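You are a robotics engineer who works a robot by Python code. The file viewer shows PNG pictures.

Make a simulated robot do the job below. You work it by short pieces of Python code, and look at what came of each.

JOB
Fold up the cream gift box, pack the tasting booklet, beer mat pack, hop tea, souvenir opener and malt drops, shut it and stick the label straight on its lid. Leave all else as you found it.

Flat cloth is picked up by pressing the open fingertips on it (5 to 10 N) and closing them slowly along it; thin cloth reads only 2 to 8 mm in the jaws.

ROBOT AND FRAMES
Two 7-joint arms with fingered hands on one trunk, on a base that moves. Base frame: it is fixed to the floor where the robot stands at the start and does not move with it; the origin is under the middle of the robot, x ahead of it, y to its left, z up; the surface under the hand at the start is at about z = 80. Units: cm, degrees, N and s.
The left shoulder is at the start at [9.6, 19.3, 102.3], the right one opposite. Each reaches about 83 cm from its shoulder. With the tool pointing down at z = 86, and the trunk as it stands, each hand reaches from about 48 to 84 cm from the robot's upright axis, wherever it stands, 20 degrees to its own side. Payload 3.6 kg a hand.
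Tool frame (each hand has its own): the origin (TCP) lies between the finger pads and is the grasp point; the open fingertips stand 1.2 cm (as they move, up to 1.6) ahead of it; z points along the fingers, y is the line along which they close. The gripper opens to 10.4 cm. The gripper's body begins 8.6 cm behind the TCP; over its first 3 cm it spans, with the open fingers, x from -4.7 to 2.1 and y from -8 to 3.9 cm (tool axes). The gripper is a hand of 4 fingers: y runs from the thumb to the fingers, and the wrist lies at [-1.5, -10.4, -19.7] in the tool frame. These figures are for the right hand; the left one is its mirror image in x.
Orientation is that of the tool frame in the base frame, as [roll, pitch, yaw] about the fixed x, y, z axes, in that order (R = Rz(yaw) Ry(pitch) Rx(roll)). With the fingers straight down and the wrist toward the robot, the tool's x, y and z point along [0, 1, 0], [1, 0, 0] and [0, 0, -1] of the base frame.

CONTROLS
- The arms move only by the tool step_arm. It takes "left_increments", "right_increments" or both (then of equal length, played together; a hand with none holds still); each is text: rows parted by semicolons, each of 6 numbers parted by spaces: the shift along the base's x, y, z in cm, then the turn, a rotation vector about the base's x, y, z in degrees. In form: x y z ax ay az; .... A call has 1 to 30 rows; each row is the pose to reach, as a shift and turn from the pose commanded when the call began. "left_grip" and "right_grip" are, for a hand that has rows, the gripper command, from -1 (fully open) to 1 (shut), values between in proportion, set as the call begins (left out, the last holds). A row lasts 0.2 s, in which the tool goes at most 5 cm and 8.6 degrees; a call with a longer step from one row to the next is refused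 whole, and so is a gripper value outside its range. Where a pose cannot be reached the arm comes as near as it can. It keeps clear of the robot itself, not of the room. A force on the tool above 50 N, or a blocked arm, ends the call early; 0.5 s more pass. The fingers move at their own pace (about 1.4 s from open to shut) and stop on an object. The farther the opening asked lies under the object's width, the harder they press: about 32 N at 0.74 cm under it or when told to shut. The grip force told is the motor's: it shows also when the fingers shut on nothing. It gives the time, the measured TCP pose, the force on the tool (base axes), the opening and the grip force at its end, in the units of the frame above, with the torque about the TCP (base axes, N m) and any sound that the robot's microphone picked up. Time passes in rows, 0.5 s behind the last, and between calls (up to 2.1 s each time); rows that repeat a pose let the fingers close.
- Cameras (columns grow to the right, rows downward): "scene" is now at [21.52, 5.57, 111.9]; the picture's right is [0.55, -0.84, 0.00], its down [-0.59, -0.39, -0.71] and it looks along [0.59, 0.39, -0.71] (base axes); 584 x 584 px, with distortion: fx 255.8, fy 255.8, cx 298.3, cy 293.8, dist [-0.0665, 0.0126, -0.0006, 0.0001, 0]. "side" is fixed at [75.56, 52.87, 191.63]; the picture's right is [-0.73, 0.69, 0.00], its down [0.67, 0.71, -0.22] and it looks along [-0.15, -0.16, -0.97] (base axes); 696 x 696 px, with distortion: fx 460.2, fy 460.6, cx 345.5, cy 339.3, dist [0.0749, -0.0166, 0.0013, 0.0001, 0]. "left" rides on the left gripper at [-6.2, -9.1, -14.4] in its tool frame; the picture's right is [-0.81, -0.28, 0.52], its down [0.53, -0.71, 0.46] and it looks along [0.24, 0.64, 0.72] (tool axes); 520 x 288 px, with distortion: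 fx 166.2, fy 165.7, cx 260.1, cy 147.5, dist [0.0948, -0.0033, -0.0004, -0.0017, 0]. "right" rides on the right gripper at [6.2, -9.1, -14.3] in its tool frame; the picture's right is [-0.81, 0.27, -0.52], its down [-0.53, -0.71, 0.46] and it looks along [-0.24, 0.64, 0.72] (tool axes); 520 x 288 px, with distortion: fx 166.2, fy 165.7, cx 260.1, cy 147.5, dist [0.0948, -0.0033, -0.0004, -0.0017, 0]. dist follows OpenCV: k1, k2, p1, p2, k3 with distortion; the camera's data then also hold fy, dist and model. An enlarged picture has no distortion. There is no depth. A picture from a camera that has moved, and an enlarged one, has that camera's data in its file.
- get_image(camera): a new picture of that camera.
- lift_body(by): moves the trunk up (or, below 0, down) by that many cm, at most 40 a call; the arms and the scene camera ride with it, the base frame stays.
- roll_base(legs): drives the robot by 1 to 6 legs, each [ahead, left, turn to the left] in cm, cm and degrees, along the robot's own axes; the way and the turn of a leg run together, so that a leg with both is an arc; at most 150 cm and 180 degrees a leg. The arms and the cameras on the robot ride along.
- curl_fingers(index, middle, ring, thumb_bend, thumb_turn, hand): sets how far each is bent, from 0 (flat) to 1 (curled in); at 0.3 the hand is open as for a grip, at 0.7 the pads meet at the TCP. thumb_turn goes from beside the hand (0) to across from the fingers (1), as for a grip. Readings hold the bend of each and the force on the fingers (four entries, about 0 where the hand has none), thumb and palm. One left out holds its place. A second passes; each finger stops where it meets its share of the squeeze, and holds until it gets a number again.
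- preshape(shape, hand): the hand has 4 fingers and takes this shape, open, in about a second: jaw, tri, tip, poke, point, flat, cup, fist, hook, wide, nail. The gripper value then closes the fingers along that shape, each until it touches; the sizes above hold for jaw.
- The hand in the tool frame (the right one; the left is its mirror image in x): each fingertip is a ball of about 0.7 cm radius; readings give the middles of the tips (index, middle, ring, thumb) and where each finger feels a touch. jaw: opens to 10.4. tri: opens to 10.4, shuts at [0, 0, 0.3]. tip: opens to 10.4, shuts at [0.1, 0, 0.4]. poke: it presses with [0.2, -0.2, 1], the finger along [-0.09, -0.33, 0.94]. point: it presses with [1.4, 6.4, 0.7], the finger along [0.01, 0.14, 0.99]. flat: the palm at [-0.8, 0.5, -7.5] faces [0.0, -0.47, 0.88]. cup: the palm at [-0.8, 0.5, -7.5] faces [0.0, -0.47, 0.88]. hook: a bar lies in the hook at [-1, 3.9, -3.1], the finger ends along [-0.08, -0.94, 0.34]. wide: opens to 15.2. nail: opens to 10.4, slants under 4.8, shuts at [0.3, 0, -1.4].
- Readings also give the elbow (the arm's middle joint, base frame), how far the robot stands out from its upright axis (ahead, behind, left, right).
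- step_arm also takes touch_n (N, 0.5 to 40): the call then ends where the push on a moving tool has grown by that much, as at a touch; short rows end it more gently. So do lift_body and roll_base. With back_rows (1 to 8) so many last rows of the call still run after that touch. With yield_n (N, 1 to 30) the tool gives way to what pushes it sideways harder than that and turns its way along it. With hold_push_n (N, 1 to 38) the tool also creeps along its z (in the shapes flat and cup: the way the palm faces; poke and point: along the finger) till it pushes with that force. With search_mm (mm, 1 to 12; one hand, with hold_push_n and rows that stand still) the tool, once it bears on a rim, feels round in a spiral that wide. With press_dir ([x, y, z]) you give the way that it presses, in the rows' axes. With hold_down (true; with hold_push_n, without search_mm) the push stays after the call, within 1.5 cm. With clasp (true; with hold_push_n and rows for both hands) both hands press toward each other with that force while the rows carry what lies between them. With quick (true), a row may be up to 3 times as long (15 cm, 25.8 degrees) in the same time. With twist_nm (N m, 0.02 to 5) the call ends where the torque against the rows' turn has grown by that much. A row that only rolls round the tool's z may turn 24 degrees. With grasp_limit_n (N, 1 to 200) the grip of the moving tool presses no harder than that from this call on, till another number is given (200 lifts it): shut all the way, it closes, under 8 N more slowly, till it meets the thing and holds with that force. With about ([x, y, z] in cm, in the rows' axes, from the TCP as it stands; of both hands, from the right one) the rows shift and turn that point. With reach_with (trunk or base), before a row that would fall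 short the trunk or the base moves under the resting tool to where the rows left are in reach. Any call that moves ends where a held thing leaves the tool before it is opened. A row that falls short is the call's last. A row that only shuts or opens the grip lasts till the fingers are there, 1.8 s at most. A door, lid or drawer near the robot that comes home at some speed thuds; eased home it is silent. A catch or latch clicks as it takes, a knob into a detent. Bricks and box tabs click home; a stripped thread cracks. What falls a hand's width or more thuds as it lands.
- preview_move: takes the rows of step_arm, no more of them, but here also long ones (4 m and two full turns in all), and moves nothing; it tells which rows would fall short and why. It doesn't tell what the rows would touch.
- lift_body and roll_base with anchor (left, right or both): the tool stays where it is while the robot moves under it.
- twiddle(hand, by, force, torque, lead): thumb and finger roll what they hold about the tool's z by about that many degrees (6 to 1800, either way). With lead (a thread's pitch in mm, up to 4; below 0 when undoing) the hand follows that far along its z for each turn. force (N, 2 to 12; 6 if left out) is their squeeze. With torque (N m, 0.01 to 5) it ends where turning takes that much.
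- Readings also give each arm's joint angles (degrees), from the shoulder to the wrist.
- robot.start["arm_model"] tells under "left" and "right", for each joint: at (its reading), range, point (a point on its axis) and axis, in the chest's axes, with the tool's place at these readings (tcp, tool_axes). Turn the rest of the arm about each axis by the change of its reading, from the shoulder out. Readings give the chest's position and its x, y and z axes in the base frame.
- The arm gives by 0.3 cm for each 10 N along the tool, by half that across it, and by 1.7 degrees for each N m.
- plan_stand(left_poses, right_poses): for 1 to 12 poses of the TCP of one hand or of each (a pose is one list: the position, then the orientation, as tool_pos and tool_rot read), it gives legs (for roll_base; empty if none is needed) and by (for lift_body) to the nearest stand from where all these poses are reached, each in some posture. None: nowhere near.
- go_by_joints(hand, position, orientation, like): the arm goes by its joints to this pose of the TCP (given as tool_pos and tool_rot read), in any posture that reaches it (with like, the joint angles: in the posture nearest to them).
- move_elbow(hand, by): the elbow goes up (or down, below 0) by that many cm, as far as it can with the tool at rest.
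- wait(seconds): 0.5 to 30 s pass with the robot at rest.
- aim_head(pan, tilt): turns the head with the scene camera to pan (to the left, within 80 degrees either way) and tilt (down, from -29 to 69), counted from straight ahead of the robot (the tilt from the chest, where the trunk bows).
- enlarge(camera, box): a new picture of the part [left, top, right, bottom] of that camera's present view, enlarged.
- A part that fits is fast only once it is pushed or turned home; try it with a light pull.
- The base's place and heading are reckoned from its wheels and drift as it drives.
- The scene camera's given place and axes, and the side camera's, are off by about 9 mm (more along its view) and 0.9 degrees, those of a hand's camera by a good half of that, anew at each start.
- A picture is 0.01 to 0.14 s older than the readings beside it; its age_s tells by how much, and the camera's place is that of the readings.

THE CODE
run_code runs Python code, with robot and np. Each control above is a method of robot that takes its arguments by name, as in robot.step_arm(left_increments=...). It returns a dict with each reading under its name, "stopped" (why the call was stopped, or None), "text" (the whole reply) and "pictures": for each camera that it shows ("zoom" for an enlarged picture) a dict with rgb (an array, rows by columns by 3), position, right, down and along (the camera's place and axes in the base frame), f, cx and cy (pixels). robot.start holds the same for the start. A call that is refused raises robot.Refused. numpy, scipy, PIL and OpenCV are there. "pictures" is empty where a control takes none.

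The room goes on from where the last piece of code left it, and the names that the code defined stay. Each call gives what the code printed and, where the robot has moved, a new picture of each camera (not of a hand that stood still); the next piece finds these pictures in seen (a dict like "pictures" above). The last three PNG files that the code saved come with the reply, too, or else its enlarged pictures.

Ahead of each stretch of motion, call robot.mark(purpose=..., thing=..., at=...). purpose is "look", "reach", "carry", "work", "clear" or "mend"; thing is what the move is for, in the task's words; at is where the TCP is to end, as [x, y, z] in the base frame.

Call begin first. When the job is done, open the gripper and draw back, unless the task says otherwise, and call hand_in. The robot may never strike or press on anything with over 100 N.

Request:
begin()

```text
The code runs in /workdir/runs/start0.
time_s: 0.0
left_tool_pos: [43.22, 38.97, 98.76]
left_tool_rot: [-180.0, -0.1, 90.1]
left_force: [1.0, 1.1, 0.3]
left_wrist_torque: [0.0, -0.01, 0.0]
left_gripper_width: 10.37
left_grasp_force: 0.1
left_shape: jaw
left_bend: [0.3, 0.3, 0.3, 0.3, 0.97]
left_finger forces: [0.1, 0.0, 0.1, 0.0, 0.0, 0.0]
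left_fingertips: [[-0.55, 5.82, 0.33], [1.11, 5.93, 0.39], [2.78, 5.94, -0.03], [0.02, -5.9, 0.27]]
left_joint angles: [60.0, 78.0, 20.0, 119.5, 82.7, -100.8, 25.3]
left_elbow: [14.29, 50.07, 98.49]
right_tool_pos: [58.03, 2.58, 91.66]
right_tool_rot: [-180.0, -0.1, 90.0]
right_force: [-0.3, -0.2, 0.8]
right_wrist_torque: [0.03, -0.02, 0.0]
right_gripper_width: 10.39
right_grasp_force: 0.0
right_shape: jaw
right_bend: [0.3, 0.3, 0.3, 0.3, 0.97]
right_finger forces: [0.0, 0.0, 0.0, 0.0, 0.0, 0.0]
right_fingertips: [[0.61, 5.86, 0.31], [-1.09, 5.91, 0.4], [-2.79, 5.9, -0.03], [0.0, -5.93, 0.22]]
right_joint angles: [105.6, 4.3, -45.6, 97.1, 27.8, -115.2, 52.3]
right_elbow: [39.53, -19.58, 93.16]
trunk travel left (down, up): [-25.0, 28.6]
robot x, y, heading: [-0.22, 0.06, -0.0]
stands out: [65.7, 29.2, 56.9, 26.2]
chest position: [7.96, -0.08, 103.38]
chest axes: [[0.8012, 0.0, -0.5984], [0.0, 1.0, 0.0], [0.5984, 0.0, 0.8012]]
head pan, tilt: [33.3, 44.9]
at 0 s; pictures: scene, right, left, side
```

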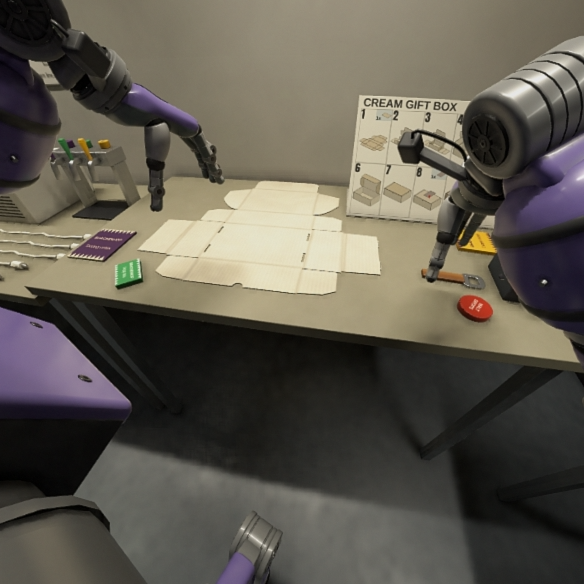

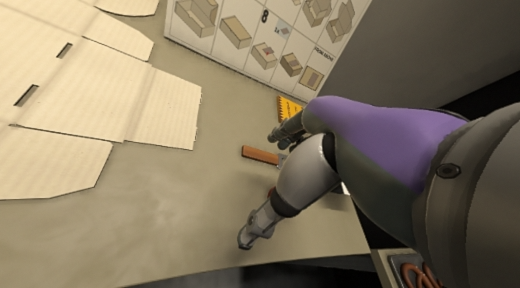

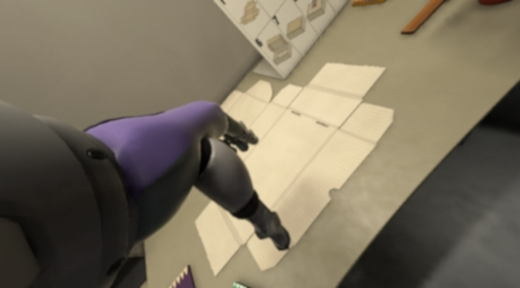

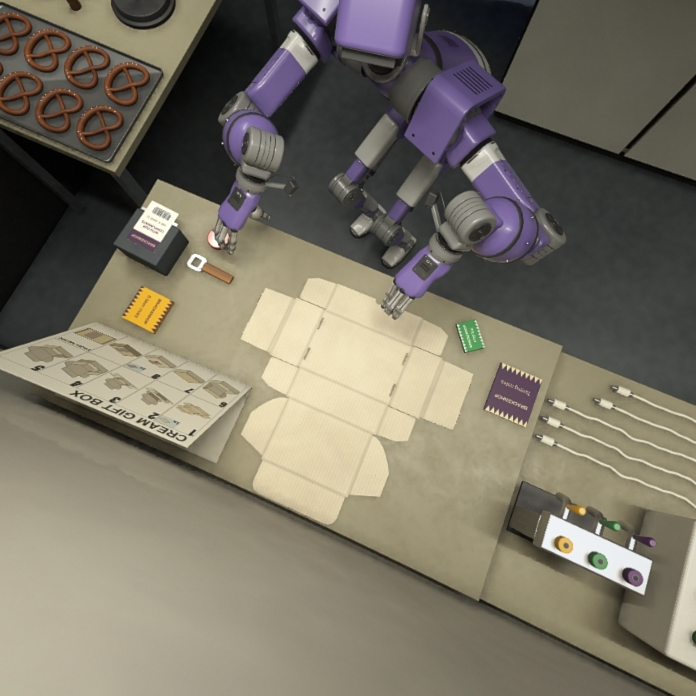

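```python
from PIL import Image
import cv2, json
print(robot.start.keys())
for k,v in robot.start['pictures'].items():
    print(k,{a:(b if a!='rgb' else b.shape) for a,b in v.items()})
r=robot.enlarge(camera='scene',box=[340,85,480,225])
print(r['text'])
print({a:(b if a!='rgb' else b.shape) for a,b in r['pictures']['zoom'].items()})
r2=robot.enlarge(camera='side',box=[0,290,260,490])
r3=robot.enlarge(camera='side',box=[220,260,500,540])
```

```text
dict_keys(['stopped', 'text', 'time_s', 'left_tool_pos', 'left_tool_rot', 'left_force', 'left_wrist_torque', 'left_gripper_width', 'left_grasp_force', 'left_shape', 'left_bend', 'left_finger forces', 'left_fingertips', 'left_joint angles', 'left_elbow', 'right_tool_pos', 'right_tool_rot', 'right_force', 'right_wrist_torque', 'right_gripper_width', 'right_grasp_force', 'right_shape', 'right_bend', 'right_finger forces', 'right_fingertips', 'right_joint angles', 'right_elbow', 'trunk travel left (down, up)', 'robot x, y, heading', 'stands out', 'chest position', 'chest axes', 'head pan, tilt', 'pictures', 'arm_model'])
scene {'position': array([ 21.52,   5.57, 111.9 ]), 'right': array([ 0.5485, -0.8362,  0.    ]), 'down': array([-0.5905, -0.3873, -0.708 ]), 'along': array([ 0.592 ,  0.3883, -0.7062]), 'f': 255.8, 'cx': 298.3, 'cy': 293.8, 'fy': 255.8, 'dist': array([-0.0665,  0.0126, -0.0006,  0.0001,  0.    ]), 'model': 'radial', 'age_s': 0.047, 'rgb': (584, 584, 3)}
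right {'position': array([ 49.08,   8.78, 106.11]), 'right': array([ 0.276 , -0.8097,  0.5179]), 'down': array([-0.7127, -0.5339, -0.4549]), 'along': array([ 0.6448, -0.2435, -0.7245]), 'f': 166.2, 'cx': 260.1, 'cy': 147.5, 'fy': 165.7, 'dist': array([ 0.0948, -0.0033, -0.0004, -0.0017,  0.    ]), 'model': 'radial', 'age_s': 0.022, 'rgb': (288, 520, 3)}
left {'position': array([ 34.18,  32.83, 113.08]), 'right': array([-0.2742, -0.8106, -0.5174]), 'down': array([-0.7127,  0.5326, -0.4566]), 'along': array([ 0.6457,  0.2435, -0.7238]), 'f': 166.2, 'cx': 260.1, 'cy': 147.5, 'fy': 165.7, 'dist': array([ 0.0948, -0.0033, -0.0004, -0.0017,  0.    ]), 'model': 'radial', 'age_s': 0.05, 'rgb': (288, 520, 3)}
side {'position': array([ 75.56,  52.87, 191.63]), 'right': array([-0.7269,  0.6868,  0.    ]), 'down': array([ 0.6695,  0.7085, -0.2231]), 'along': array([-0.1532, -0.1622, -0.9748]), 'f': 460.2, 'cx': 345.5, 'cy': 339.3, 'fy': 460.6, 'dist': array([ 0.0749, -0.0166,  0.0013,  0.0001,  0.    ]), 'model': 'radial', 'age_s': 0.04, 'rgb': (696, 696, 3)}
3.80 times; it has an f, cx and cy of its own
{'position': array([ 21.52,   5.57, 111.9 ]), 'right': array([ 0.5485, -0.8362,  0.    ]), 'down': array([-0.5905, -0.3873, -0.708 ]), 'along': array([ 0.592 ,  0.3883, -0.7062]), 'f': 971.0, 'cx': -156.6, 'cy': 846.7, 'age_s': 0.047, 'rgb': (584, 584, 3)}
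at 0 s; pictures: 002_zoom.png, 003_zoom.png, 004_zoom.png
```

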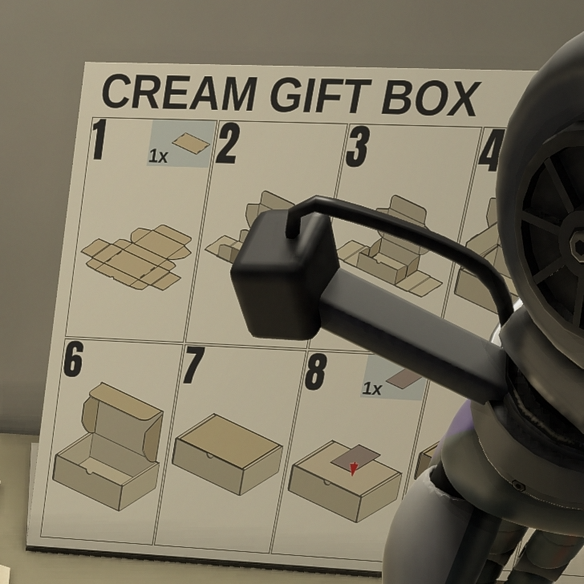

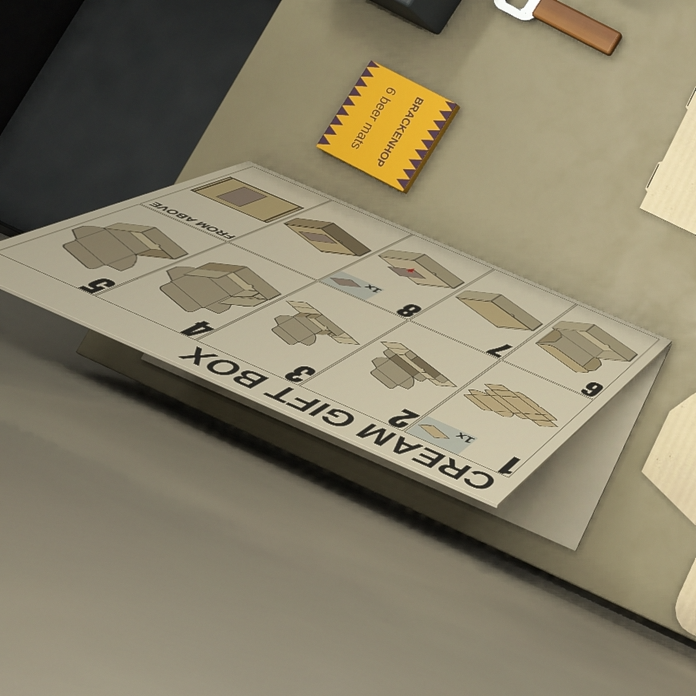

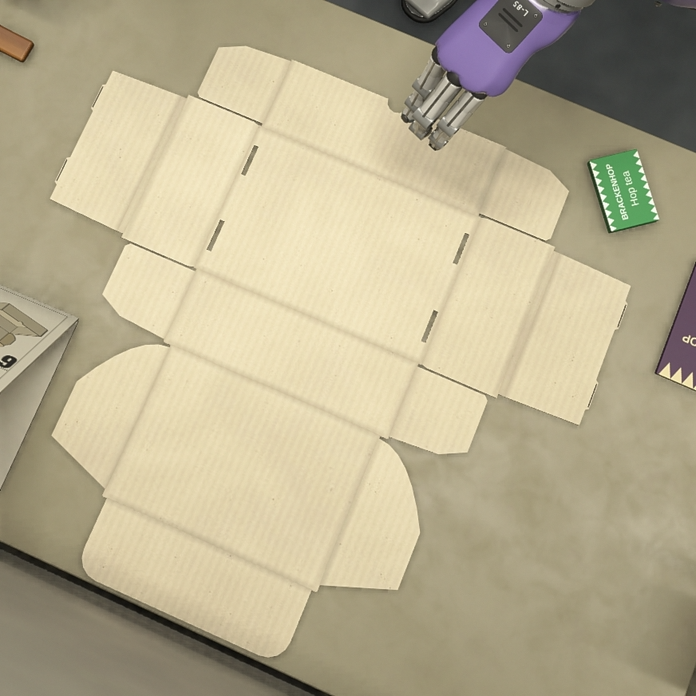

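```python
def zoom(cam,box):
    return robot.enlarge(camera=cam,box=box)['pictures']['zoom']
def undist(p,uv):
    uv=np.atleast_2d(np.array(uv,float))
    fy=p.get('fy',p['f'])
    if p.get('dist') is not None:
        K=np.array([[p['f'],0,p['cx']],[0,fy,p['cy']],[0,0,1]])
        return cv2.undistortPoints(uv.reshape(-1,1,2),K,np.array(p['dist'],float)).reshape(-1,2)
    return np.stack([(uv[:,0]-p['cx'])/p['f'],(uv[:,1]-p['cy'])/fy],1)
def rays(p,uv):
    n=undist(p,uv)
    d=n[:,:1]*p['right']+n[:,1:]*p['down']+p['along']
    return d/np.linalg.norm(d,axis=1,keepdims=True)
def onz(p,uv,z):
    d=rays(p,uv); t=(z-p['position'][2])/d[:,2]
    return p['position']+d*t[:,None]
def proj(p,X):
    X=np.atleast_2d(np.array(X,float))-p['position']
    x=X@p['right'];y=X@p['down'];z=X@p['along']
    x=x/z;y=y/z
    if p.get('dist') is not None:
        k1,k2,p1,p2,k3=p['dist'];r2=x*x+y*y
        f=1+k1*r2+k2*r2**2+k3*r2**3
        x,y=x*f+2*p1*x*y+p2*(r2+2*x*x), y*f+p1*(r2+2*y*y)+2*p2*x*y
    return np.stack([x*p['f']+p['cx'],y*p.get('fy',p['f'])+p['cy']],1)
S0=robot.start['pictures']
zs=[zoom('side',b) for b in ([0,310,120,430],[60,330,180,450],[130,360,250,480])]
# sheet corners in side zoom [0,290,260,490]
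z0=r2['pictures']['zoom']
cs=np.array([[498,506],[-30,262],[246,162],[672,341]],float)
rr=rays(z0,cs)
dst=np.array([[0,0],[1600,0],[1600,1000],[0,1000]],np.float32)
out=np.zeros((1000,1600,3),np.uint8)
for z in [z0]+zs:
    src=proj(z,z['position']+rr*100).astype(np.float32)
    H=cv2.getPerspectiveTransform(src,dst)
    w=cv2.warpPerspective(z['rgb'],H,(1600,1000),flags=cv2.INTER_CUBIC)
    m=cv2.warpPerspective(np.ones(z['rgb'].shape[:2],np.uint8),H,(1600,1000))
    m=cv2.erode(m,np.ones((9,9),np.uint8))
    out[m>0]=w[m>0]
Image.fromarray(out).save('sheet.png')
z=zoom('right',[160,0,380,110]); Image.fromarray(z['rgb']).resize((1040,576)).save('sheet_r.png')
z=zoom('side',[100,180,260,340]); Image.fromarray(z['rgb']).save('items.png')
```

```text
at 0 s; pictures: sheet.png, sheet_r.png, items.png
```

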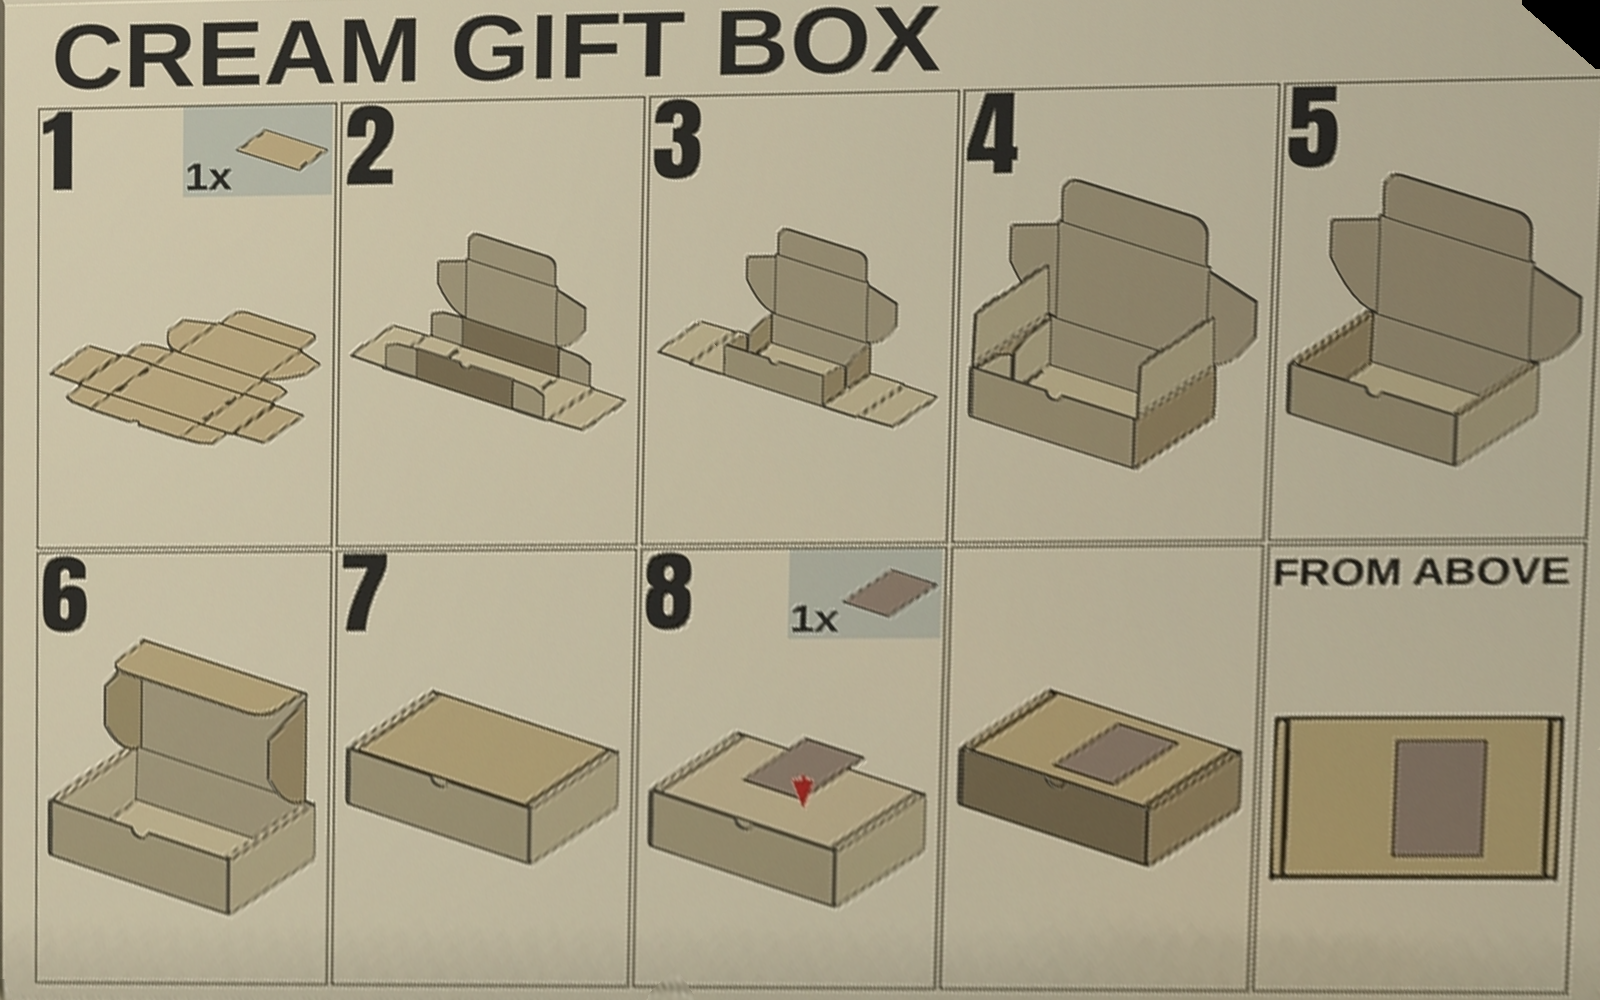

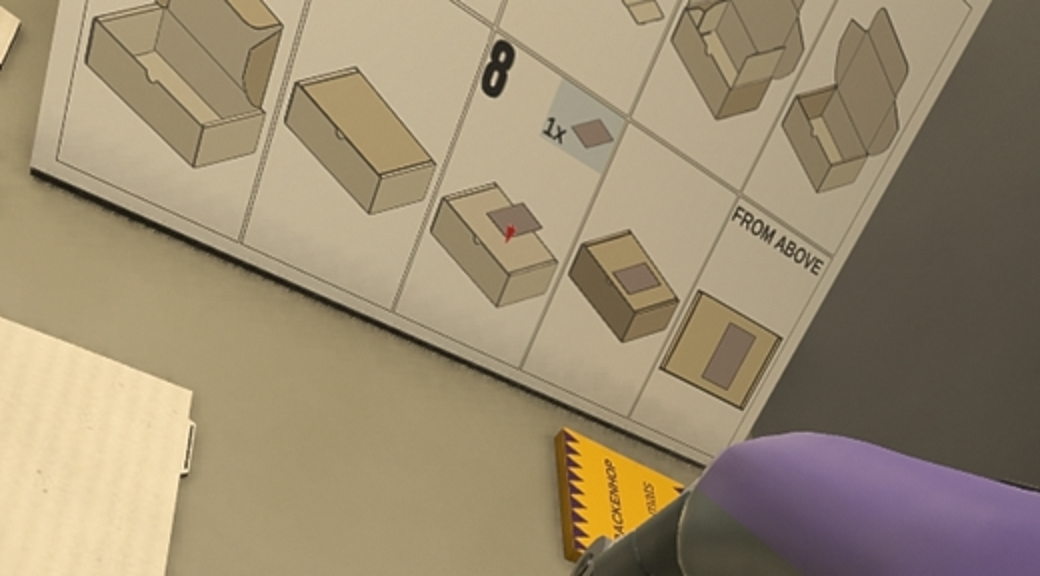

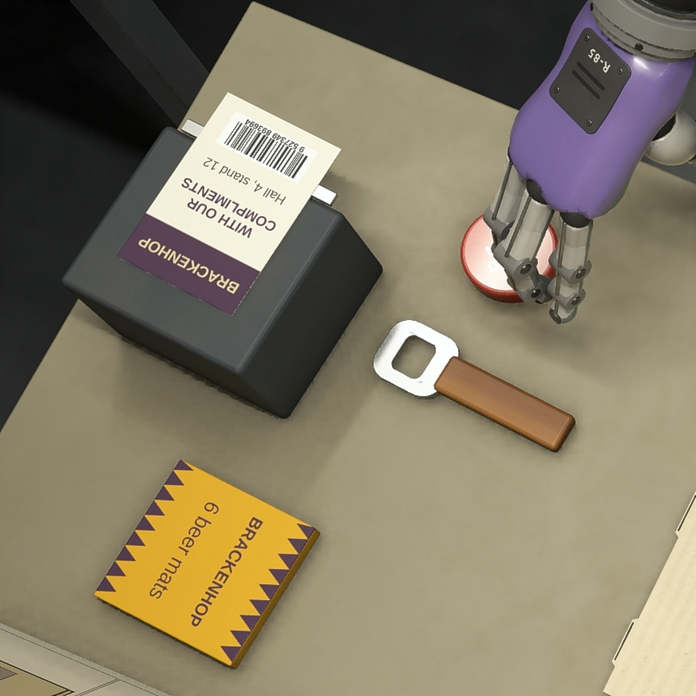

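```python
from PIL import ImageDraw
def ortho(ps,z,x0,x1,y0,y1,s=10,grid=5,O=np.zeros(3),A=np.eye(3)):
    # picture: up = +x, left = +y ; in frame (O,A)
    W=int((y1-y0)*s);Hh=int((x1-x0)*s)
    ys=y1-(np.arange(W))/s; xs=x1-(np.arange(Hh))/s
    Y,X=np.meshgrid(ys,xs)
    P=np.stack([X.ravel(),Y.ravel(),np.full(X.size,z)],1)@A.T+O
    out=np.zeros((Hh,W,3),np.uint8)
    for p in ps:
        uv=proj(p,P).astype(np.float32).reshape(Hh,W,2)
        w=cv2.remap(p['rgb'],uv[...,0],uv[...,1],cv2.INTER_CUBIC)
        h_,w_=p['rgb'].shape[:2]
        m=(uv[...,0]>2)&(uv[...,0]<w_-3)&(uv[...,1]>2)&(uv[...,1]<h_-3)&(((P-p['position'])@p['along']).reshape(Hh,W)>0)
        out[m]=w[m]
    im=Image.fromarray(out);d=ImageDraw.Draw(im,'RGBA')
    if grid:
        for x in np.arange(np.ceil(x0/grid)*grid,x1,grid):
            d.line([(0,(x1-x)*s),(W,(x1-x)*s)],fill=(0,0,255,60)); d.text((2,(x1-x)*s),'%g'%x,fill=(255,0,0))
        for y in np.arange(np.ceil(y0/grid)*grid,y1,grid):
            d.line([((y1-y)*s,0),((y1-y)*s,Hh)],fill=(0,0,255,60)); d.text(((y1-y)*s+2,2),'%g'%y,fill=(255,0,0))
    return im
zb=r3['pictures']['zoom']
ortho([S0['side'],zb],80,10,110,-25,90,s=10).save('o1.png')
zc=zoom('scene',[120,130,400,410])
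ortho([S0['scene'],zc],80,10,110,-25,90,s=10).save('o2.png')
Image.fromarray(zoom('scene',[130,160,390,310])['rgb']).save('sc.png')
print(json.dumps(robot.start['arm_model'],default=lambda o:np.round(o,3).tolist()))
```

```text
{"left": {"at": [60.03, 78.01, 19.97, 119.47, 82.66, -100.83, 25.29], "range": [[-66.0, 170.0], [-23.0, 147.0], [-147.0, 147.0], [2.0, 144.0], [-164.0, 164.0], [-115.0, 115.0], [-172.0, 172.0]], "point": [[2.0, 12.46, 0.0], [2.0, 19.26, 0.0], [3.68, 28.42, -0.97], [8.14, 49.99, -0.38], [9.48, 48.71, 9.11], [10.82, 40.49, 26.84], [16.1, 40.49, 25.3]], "axis": [[0.0, -1.0, 0.0], [0.4995, 0.0, 0.8663], [-0.18, -0.9782, 0.1038], [0.9671, -0.1952, -0.1634], [-0.0682, 0.4194, -0.9052], [-0.1197, -0.9042, -0.4099], [-0.96, 0.0002, 0.28]], "slides": [false, false, false, false, false, false, false], "tcp": [30.99, 38.99, 17.28], "tool_axes": [[0.0001, 1.0, -0.0002], [0.8013, 0.0, 0.5982], [0.5982, -0.0002, -0.8013]]}, "right": {"at": [105.57, 4.35, -45.64, 97.11, 27.77, -115.17, 52.34], "range": [[-66.0, 170.0], [-23.0, 147.0], [-147.0, 147.0], [2.0, 144.0], [-164.0, 164.0], [-115.0, 115.0], [-172.0, 172.0]], "point": [[2.0, -12.46, 0.0], [2.0, -19.26, 0.0], [10.99, -19.97, 2.51], [31.57, -19.55, 10.36], [31.97, -12.9, 17.37], [27.01, 1.13, 30.09], [32.29, 1.13, 28.55]], "axis": [[0.0, -1.0, 0.0], [0.2685, 0.0, -0.9633], [0.9605, -0.0758, 0.2677], [-0.243, -0.6971, 0.6745], [-0.2533, 0.7168, 0.6496], [0.2212, -0.6108, 0.7603], [0.9601, -0.0005, -0.2797]], "slides": [false, false, false, false, false, false, false], "tcp": [47.18, 2.62, 20.54], "tool_axes": [[0.0004, 1.0, -0.0003], [0.8012, -0.0001, 0.5984], [0.5984, -0.0005, -0.8012]]}}
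at 0 s; pictures: o1.png, o2.png, sc.png
```

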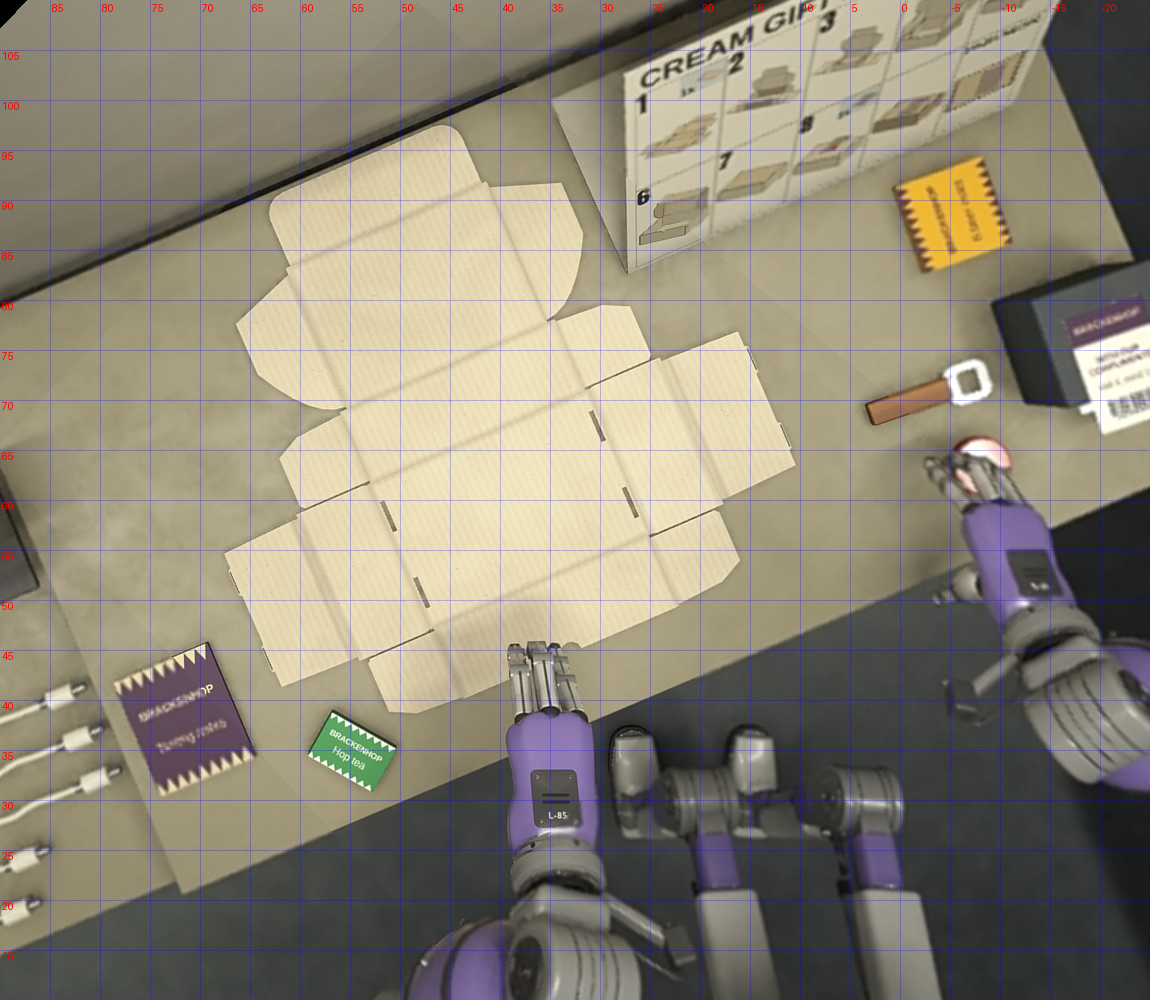

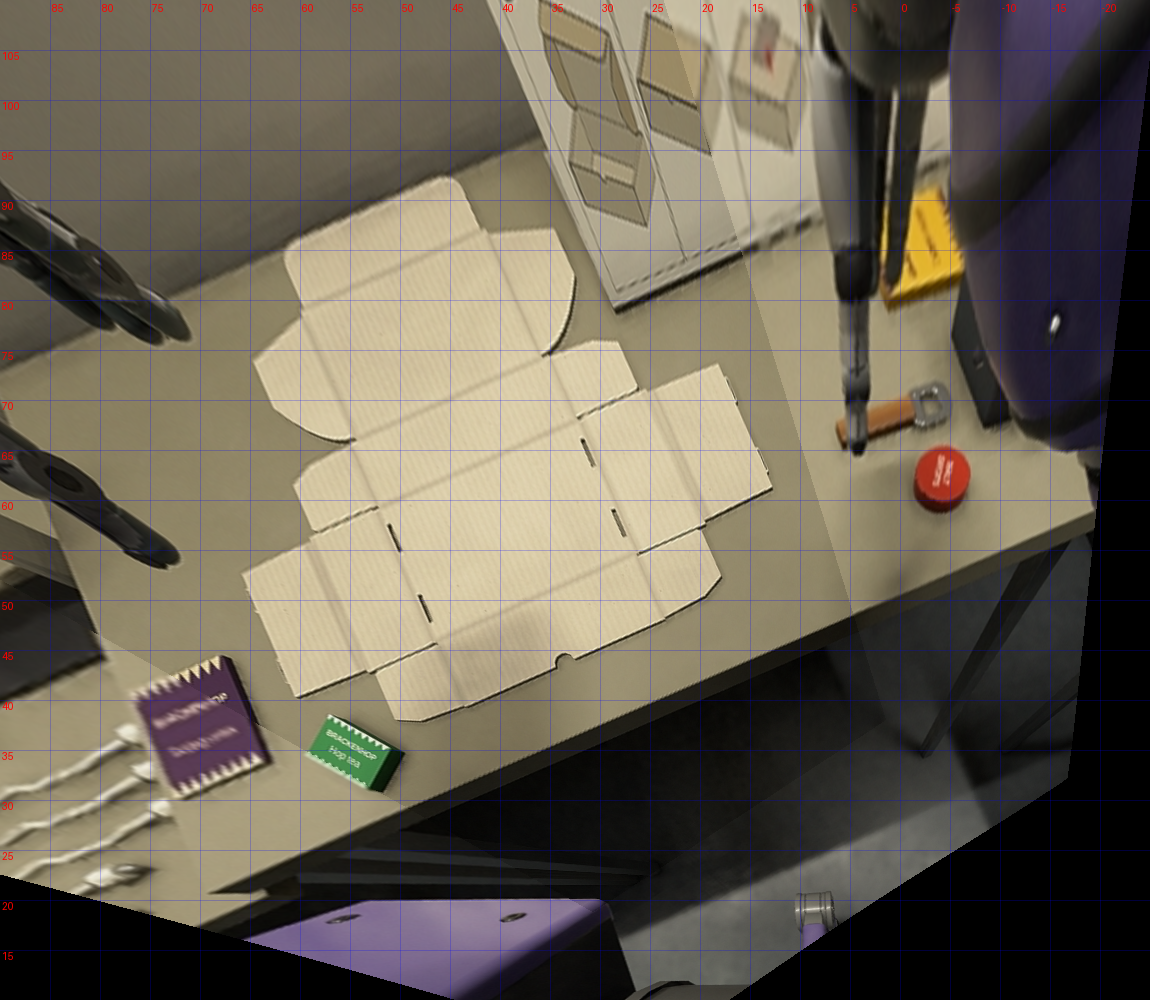

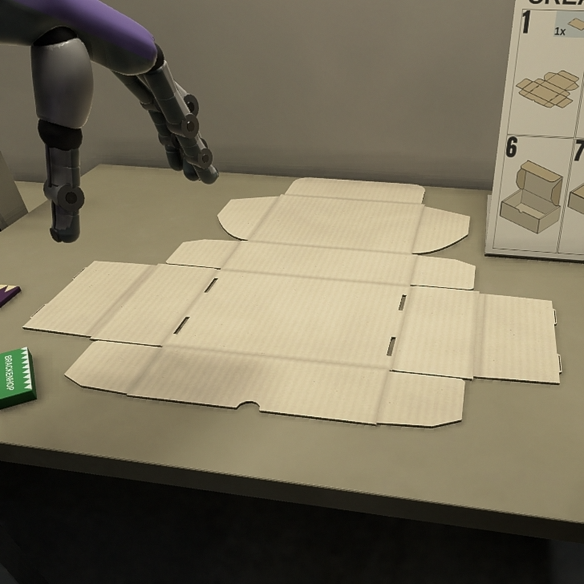

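```python
Z0={}
Z0['sc']=[zoom('scene',b) for b in ([130,205,230,305],[210,205,310,305],[290,205,390,305],[195,150,295,250],[270,150,370,250])]
def tile(ims,cols):
    ims=[i if isinstance(i,np.ndarray) else np.array(i) for i in ims]
    h=max(i.shape[0] for i in ims);w=max(i.shape[1] for i in ims)
    rows=(len(ims)+cols-1)//cols
    o=np.zeros((rows*h,cols*w,3),np.uint8)
    for k,i in enumerate(ims): o[(k//cols)*h:(k//cols)*h+i.shape[0],(k%cols)*w:(k%cols)*w+i.shape[1]]=i
    return Image.fromarray(o)
tile([z['rgb'] for z in Z0['sc']],3).save('a.png')
Z0['r']=[zoom('right',b) for b in ([0,0,220,122],[0,90,220,212])]
tile([cv2.resize(z['rgb'],None,fx=2,fy=2,interpolation=cv2.INTER_CUBIC) for z in Z0['r']],1).save('b.png')
Z0['sd']=[zoom('side',b) for b in ([230,265,350,385],[365,290,485,410],[230,370,350,490],[320,380,440,500])]
tile([z['rgb'] for z in Z0['sd']],2).save('c.png')
```

```text
at 0 s; pictures: a.png, b.png, c.png
```

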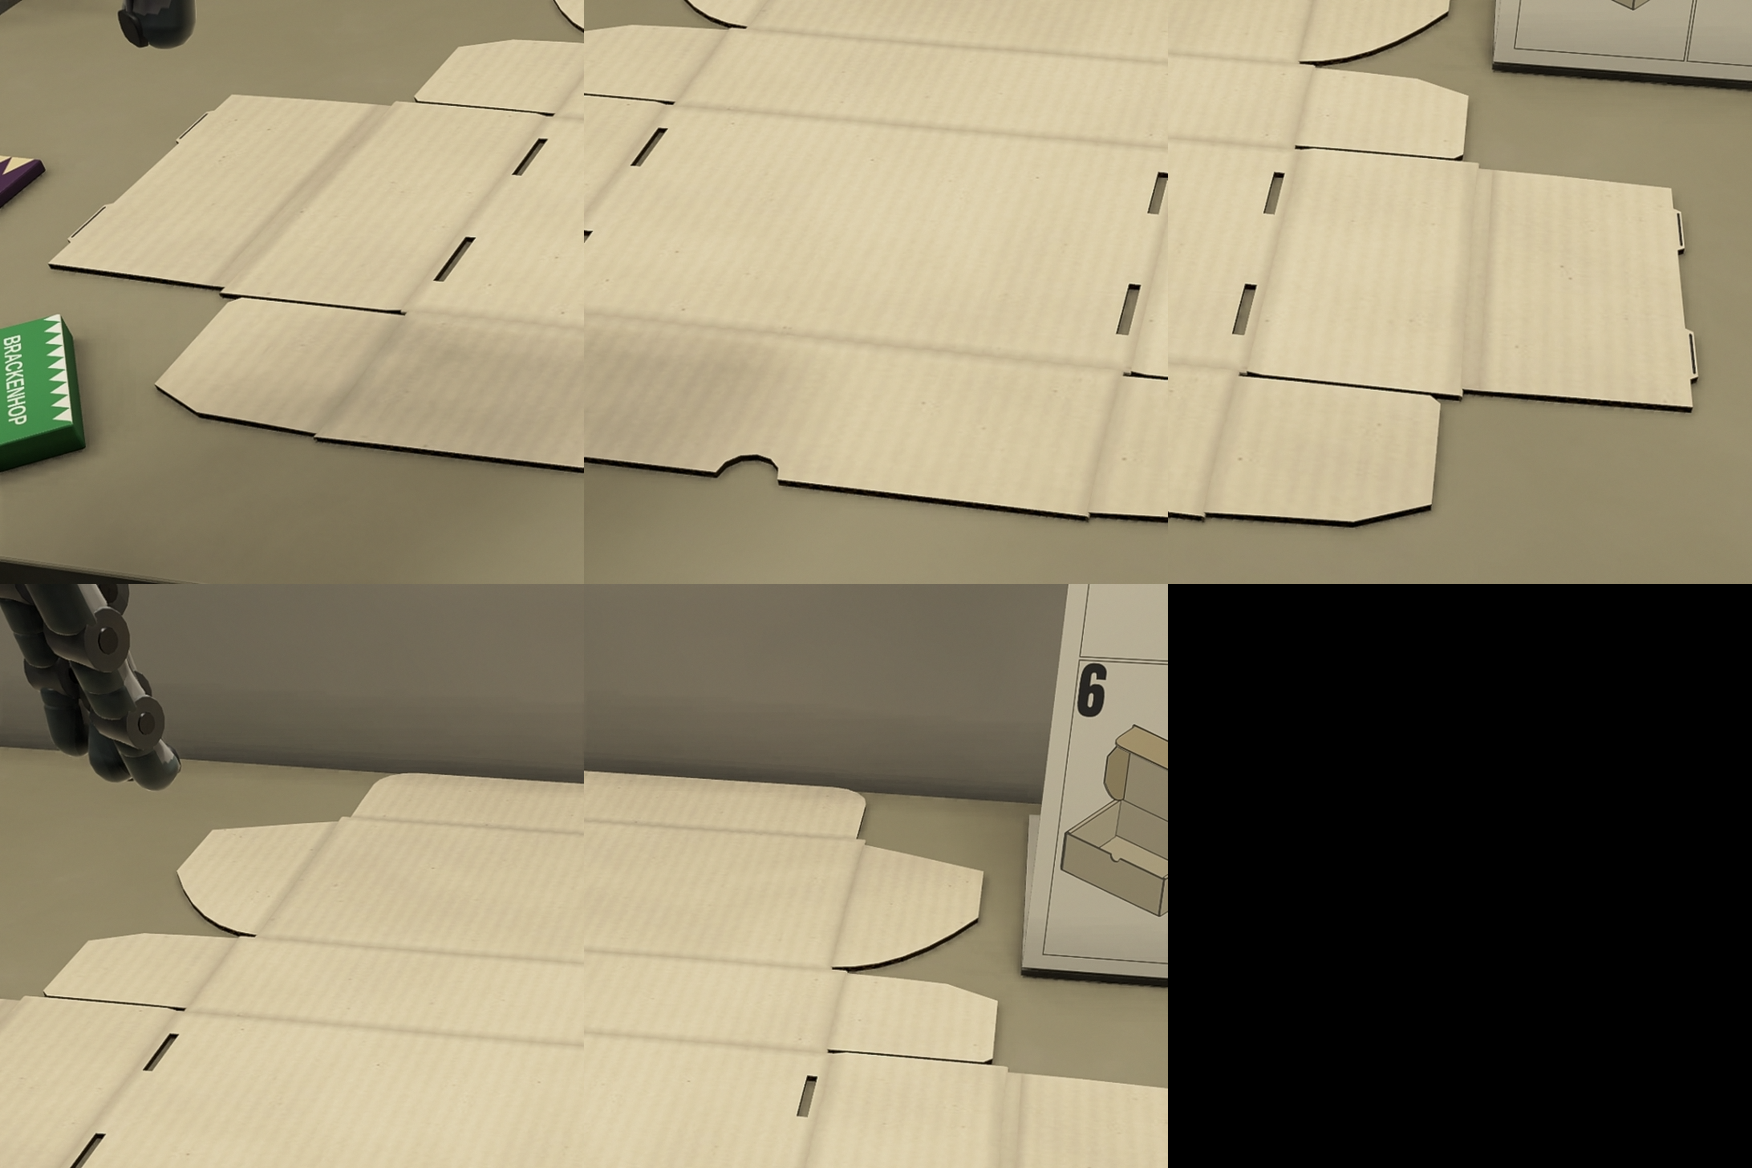

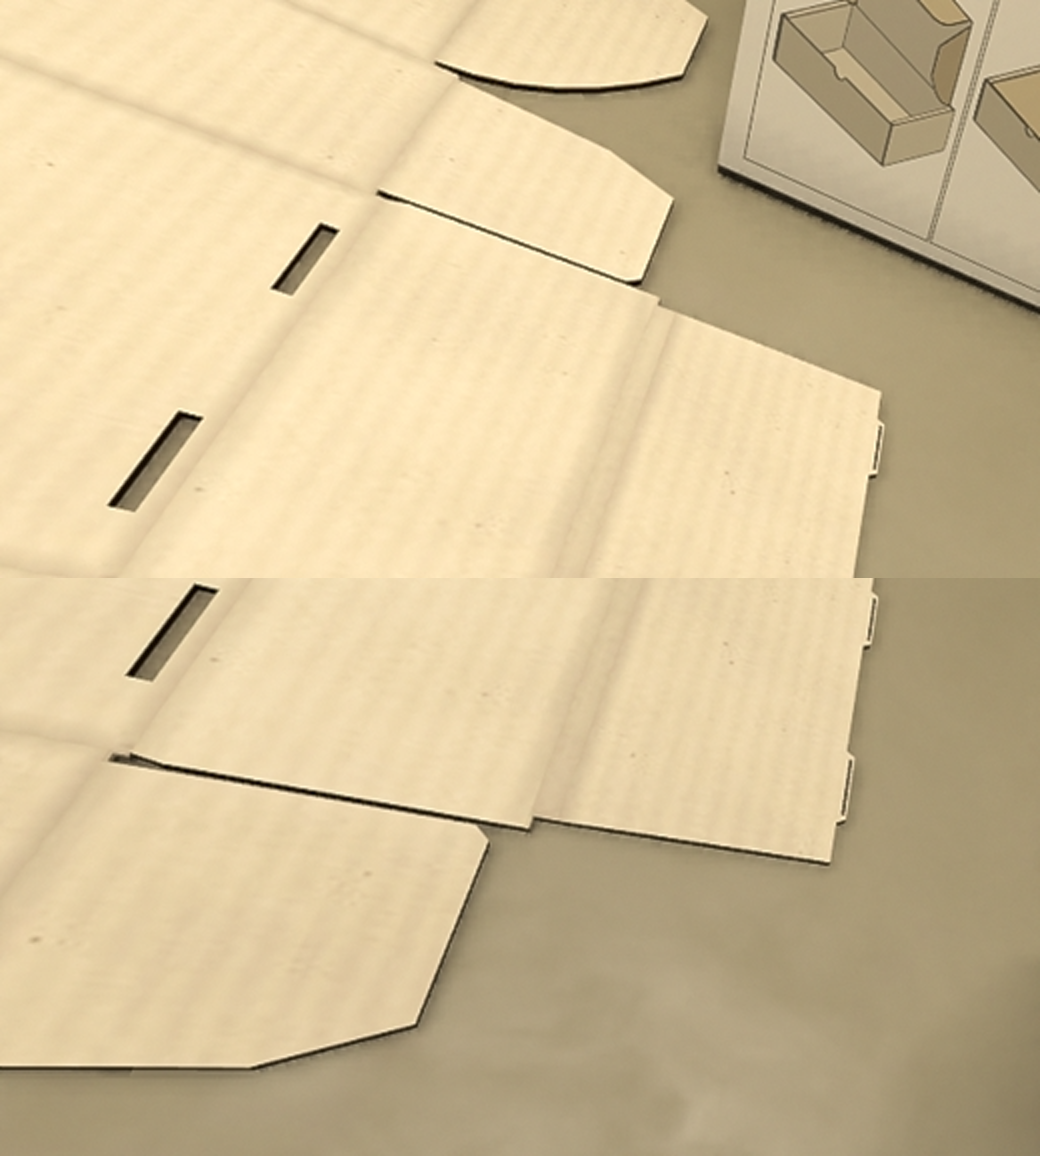

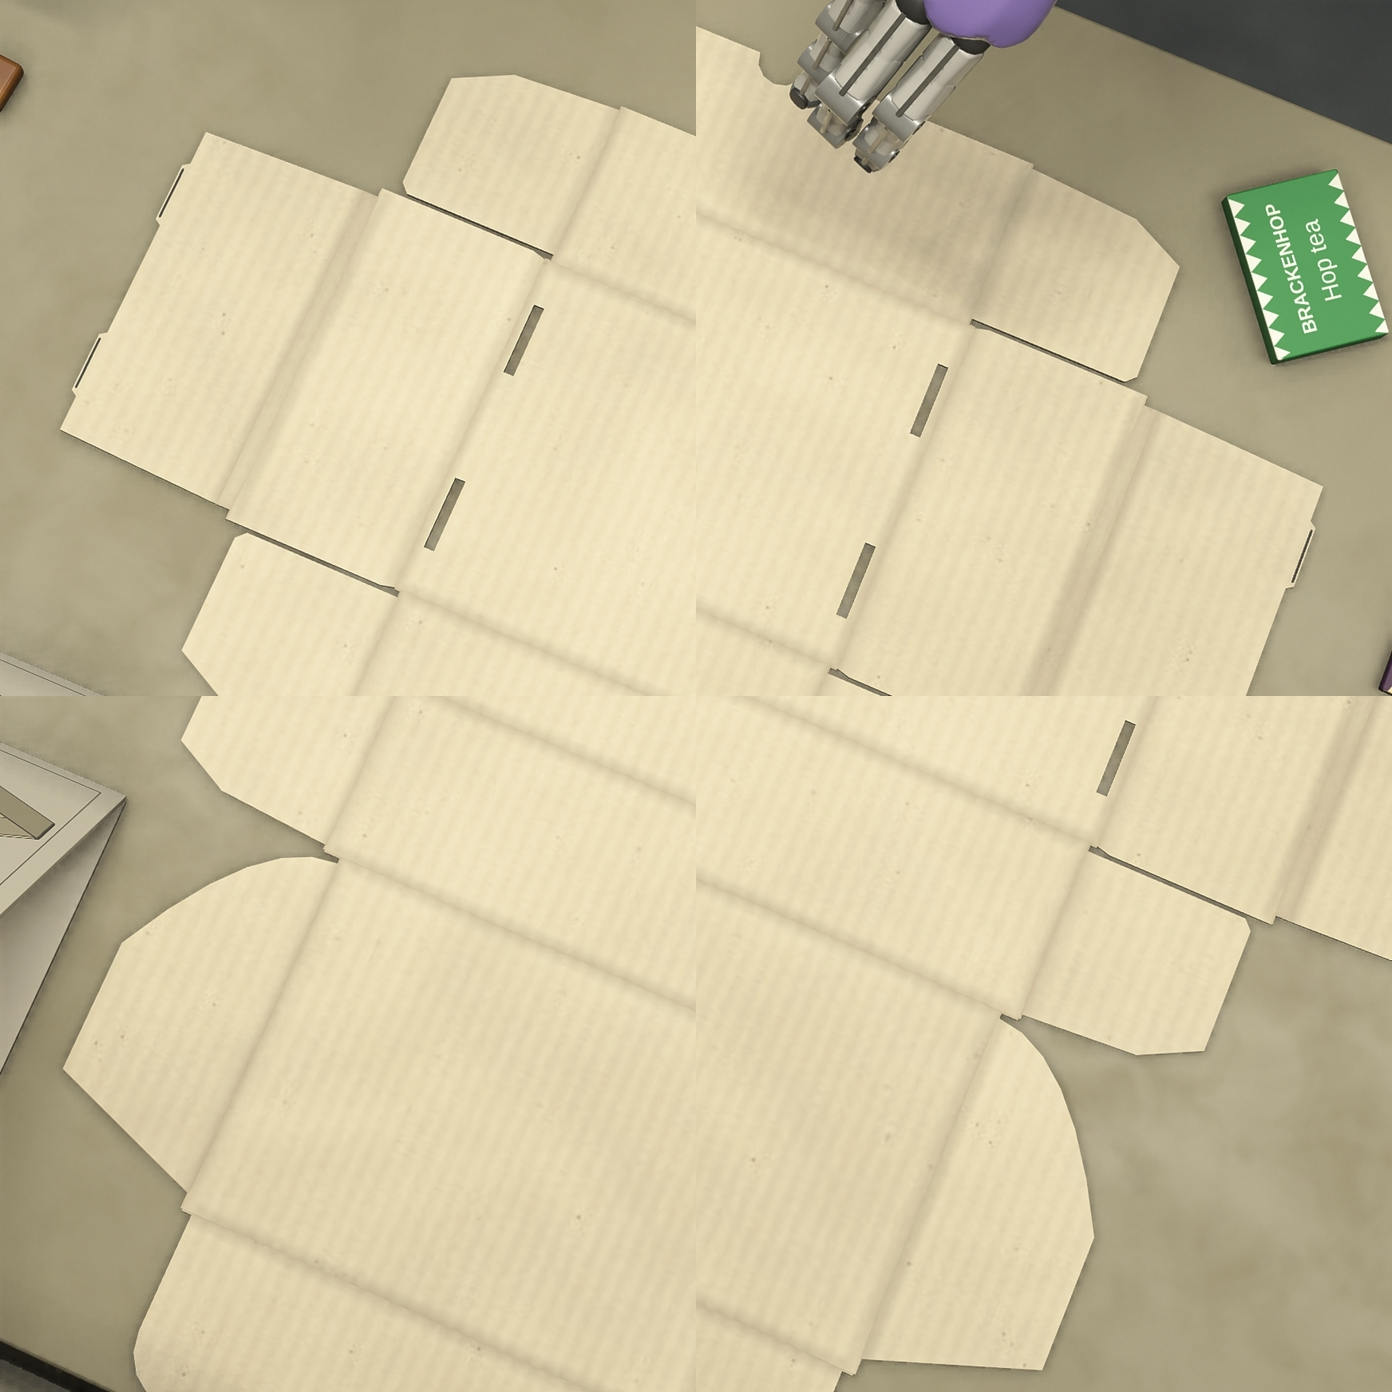

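```python
Z0['l']=[zoom('left',b) for b in ([230,50,410,150],[230,130,410,230],[150,188,330,288])]
tile([cv2.resize(z['rgb'],None,fx=2,fy=2,interpolation=cv2.INTER_CUBIC) for z in Z0['l']],1).save('a.png')
from scipy.spatial.transform import Rotation as Ro
def Rm(rpy): return Ro.from_euler('xyz',rpy,degrees=True).as_matrix()
def tips(rd,h): return np.array(rd[h+'_fingertips'])@Rm(rd[h+'_tool_rot']).T+np.array(rd[h+'_tool_pos'])
def mark_pts(p,X,sc=1,r=3,col=(255,0,0)):
    im=Image.fromarray(p['rgb']); 
    if sc!=1: im=im.resize((int(im.width*sc),int(im.height*sc)),Image.BICUBIC)
    d=ImageDraw.Draw(im)
    for u,v in (proj(p,X)+0.5)*sc-0.5:
        d.ellipse([u-r,v-r,u+r,v+r],outline=col)
    return im
T=np.vstack([tips(robot.start,'left'),tips(robot.start,'right')]);print(T)
Z0['f']=[zoom('scene',[135,135,235,235]),zoom('scene',[390,200,490,300]),zoom('side',[360,240,460,340]),zoom('side',[190,170,290,270])]
tile([mark_pts(z,T) for z in Z0['f']],2).save('b.png')
```

```text
[[49.04095006 38.43073544 98.42904057]
 [49.14805247 40.09102709 98.37193791]
 [49.15513904 41.76030642 98.79485197]
 [37.31997326 38.98017374 98.49003532]
 [63.89        3.19054012 91.35106512]
 [63.94        1.49069979 91.2580982 ]
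 [63.93       -0.21004811 91.68513049]
 [52.1         2.58038397 91.44000034]]
at 0 s; pictures: a.png, b.png
```

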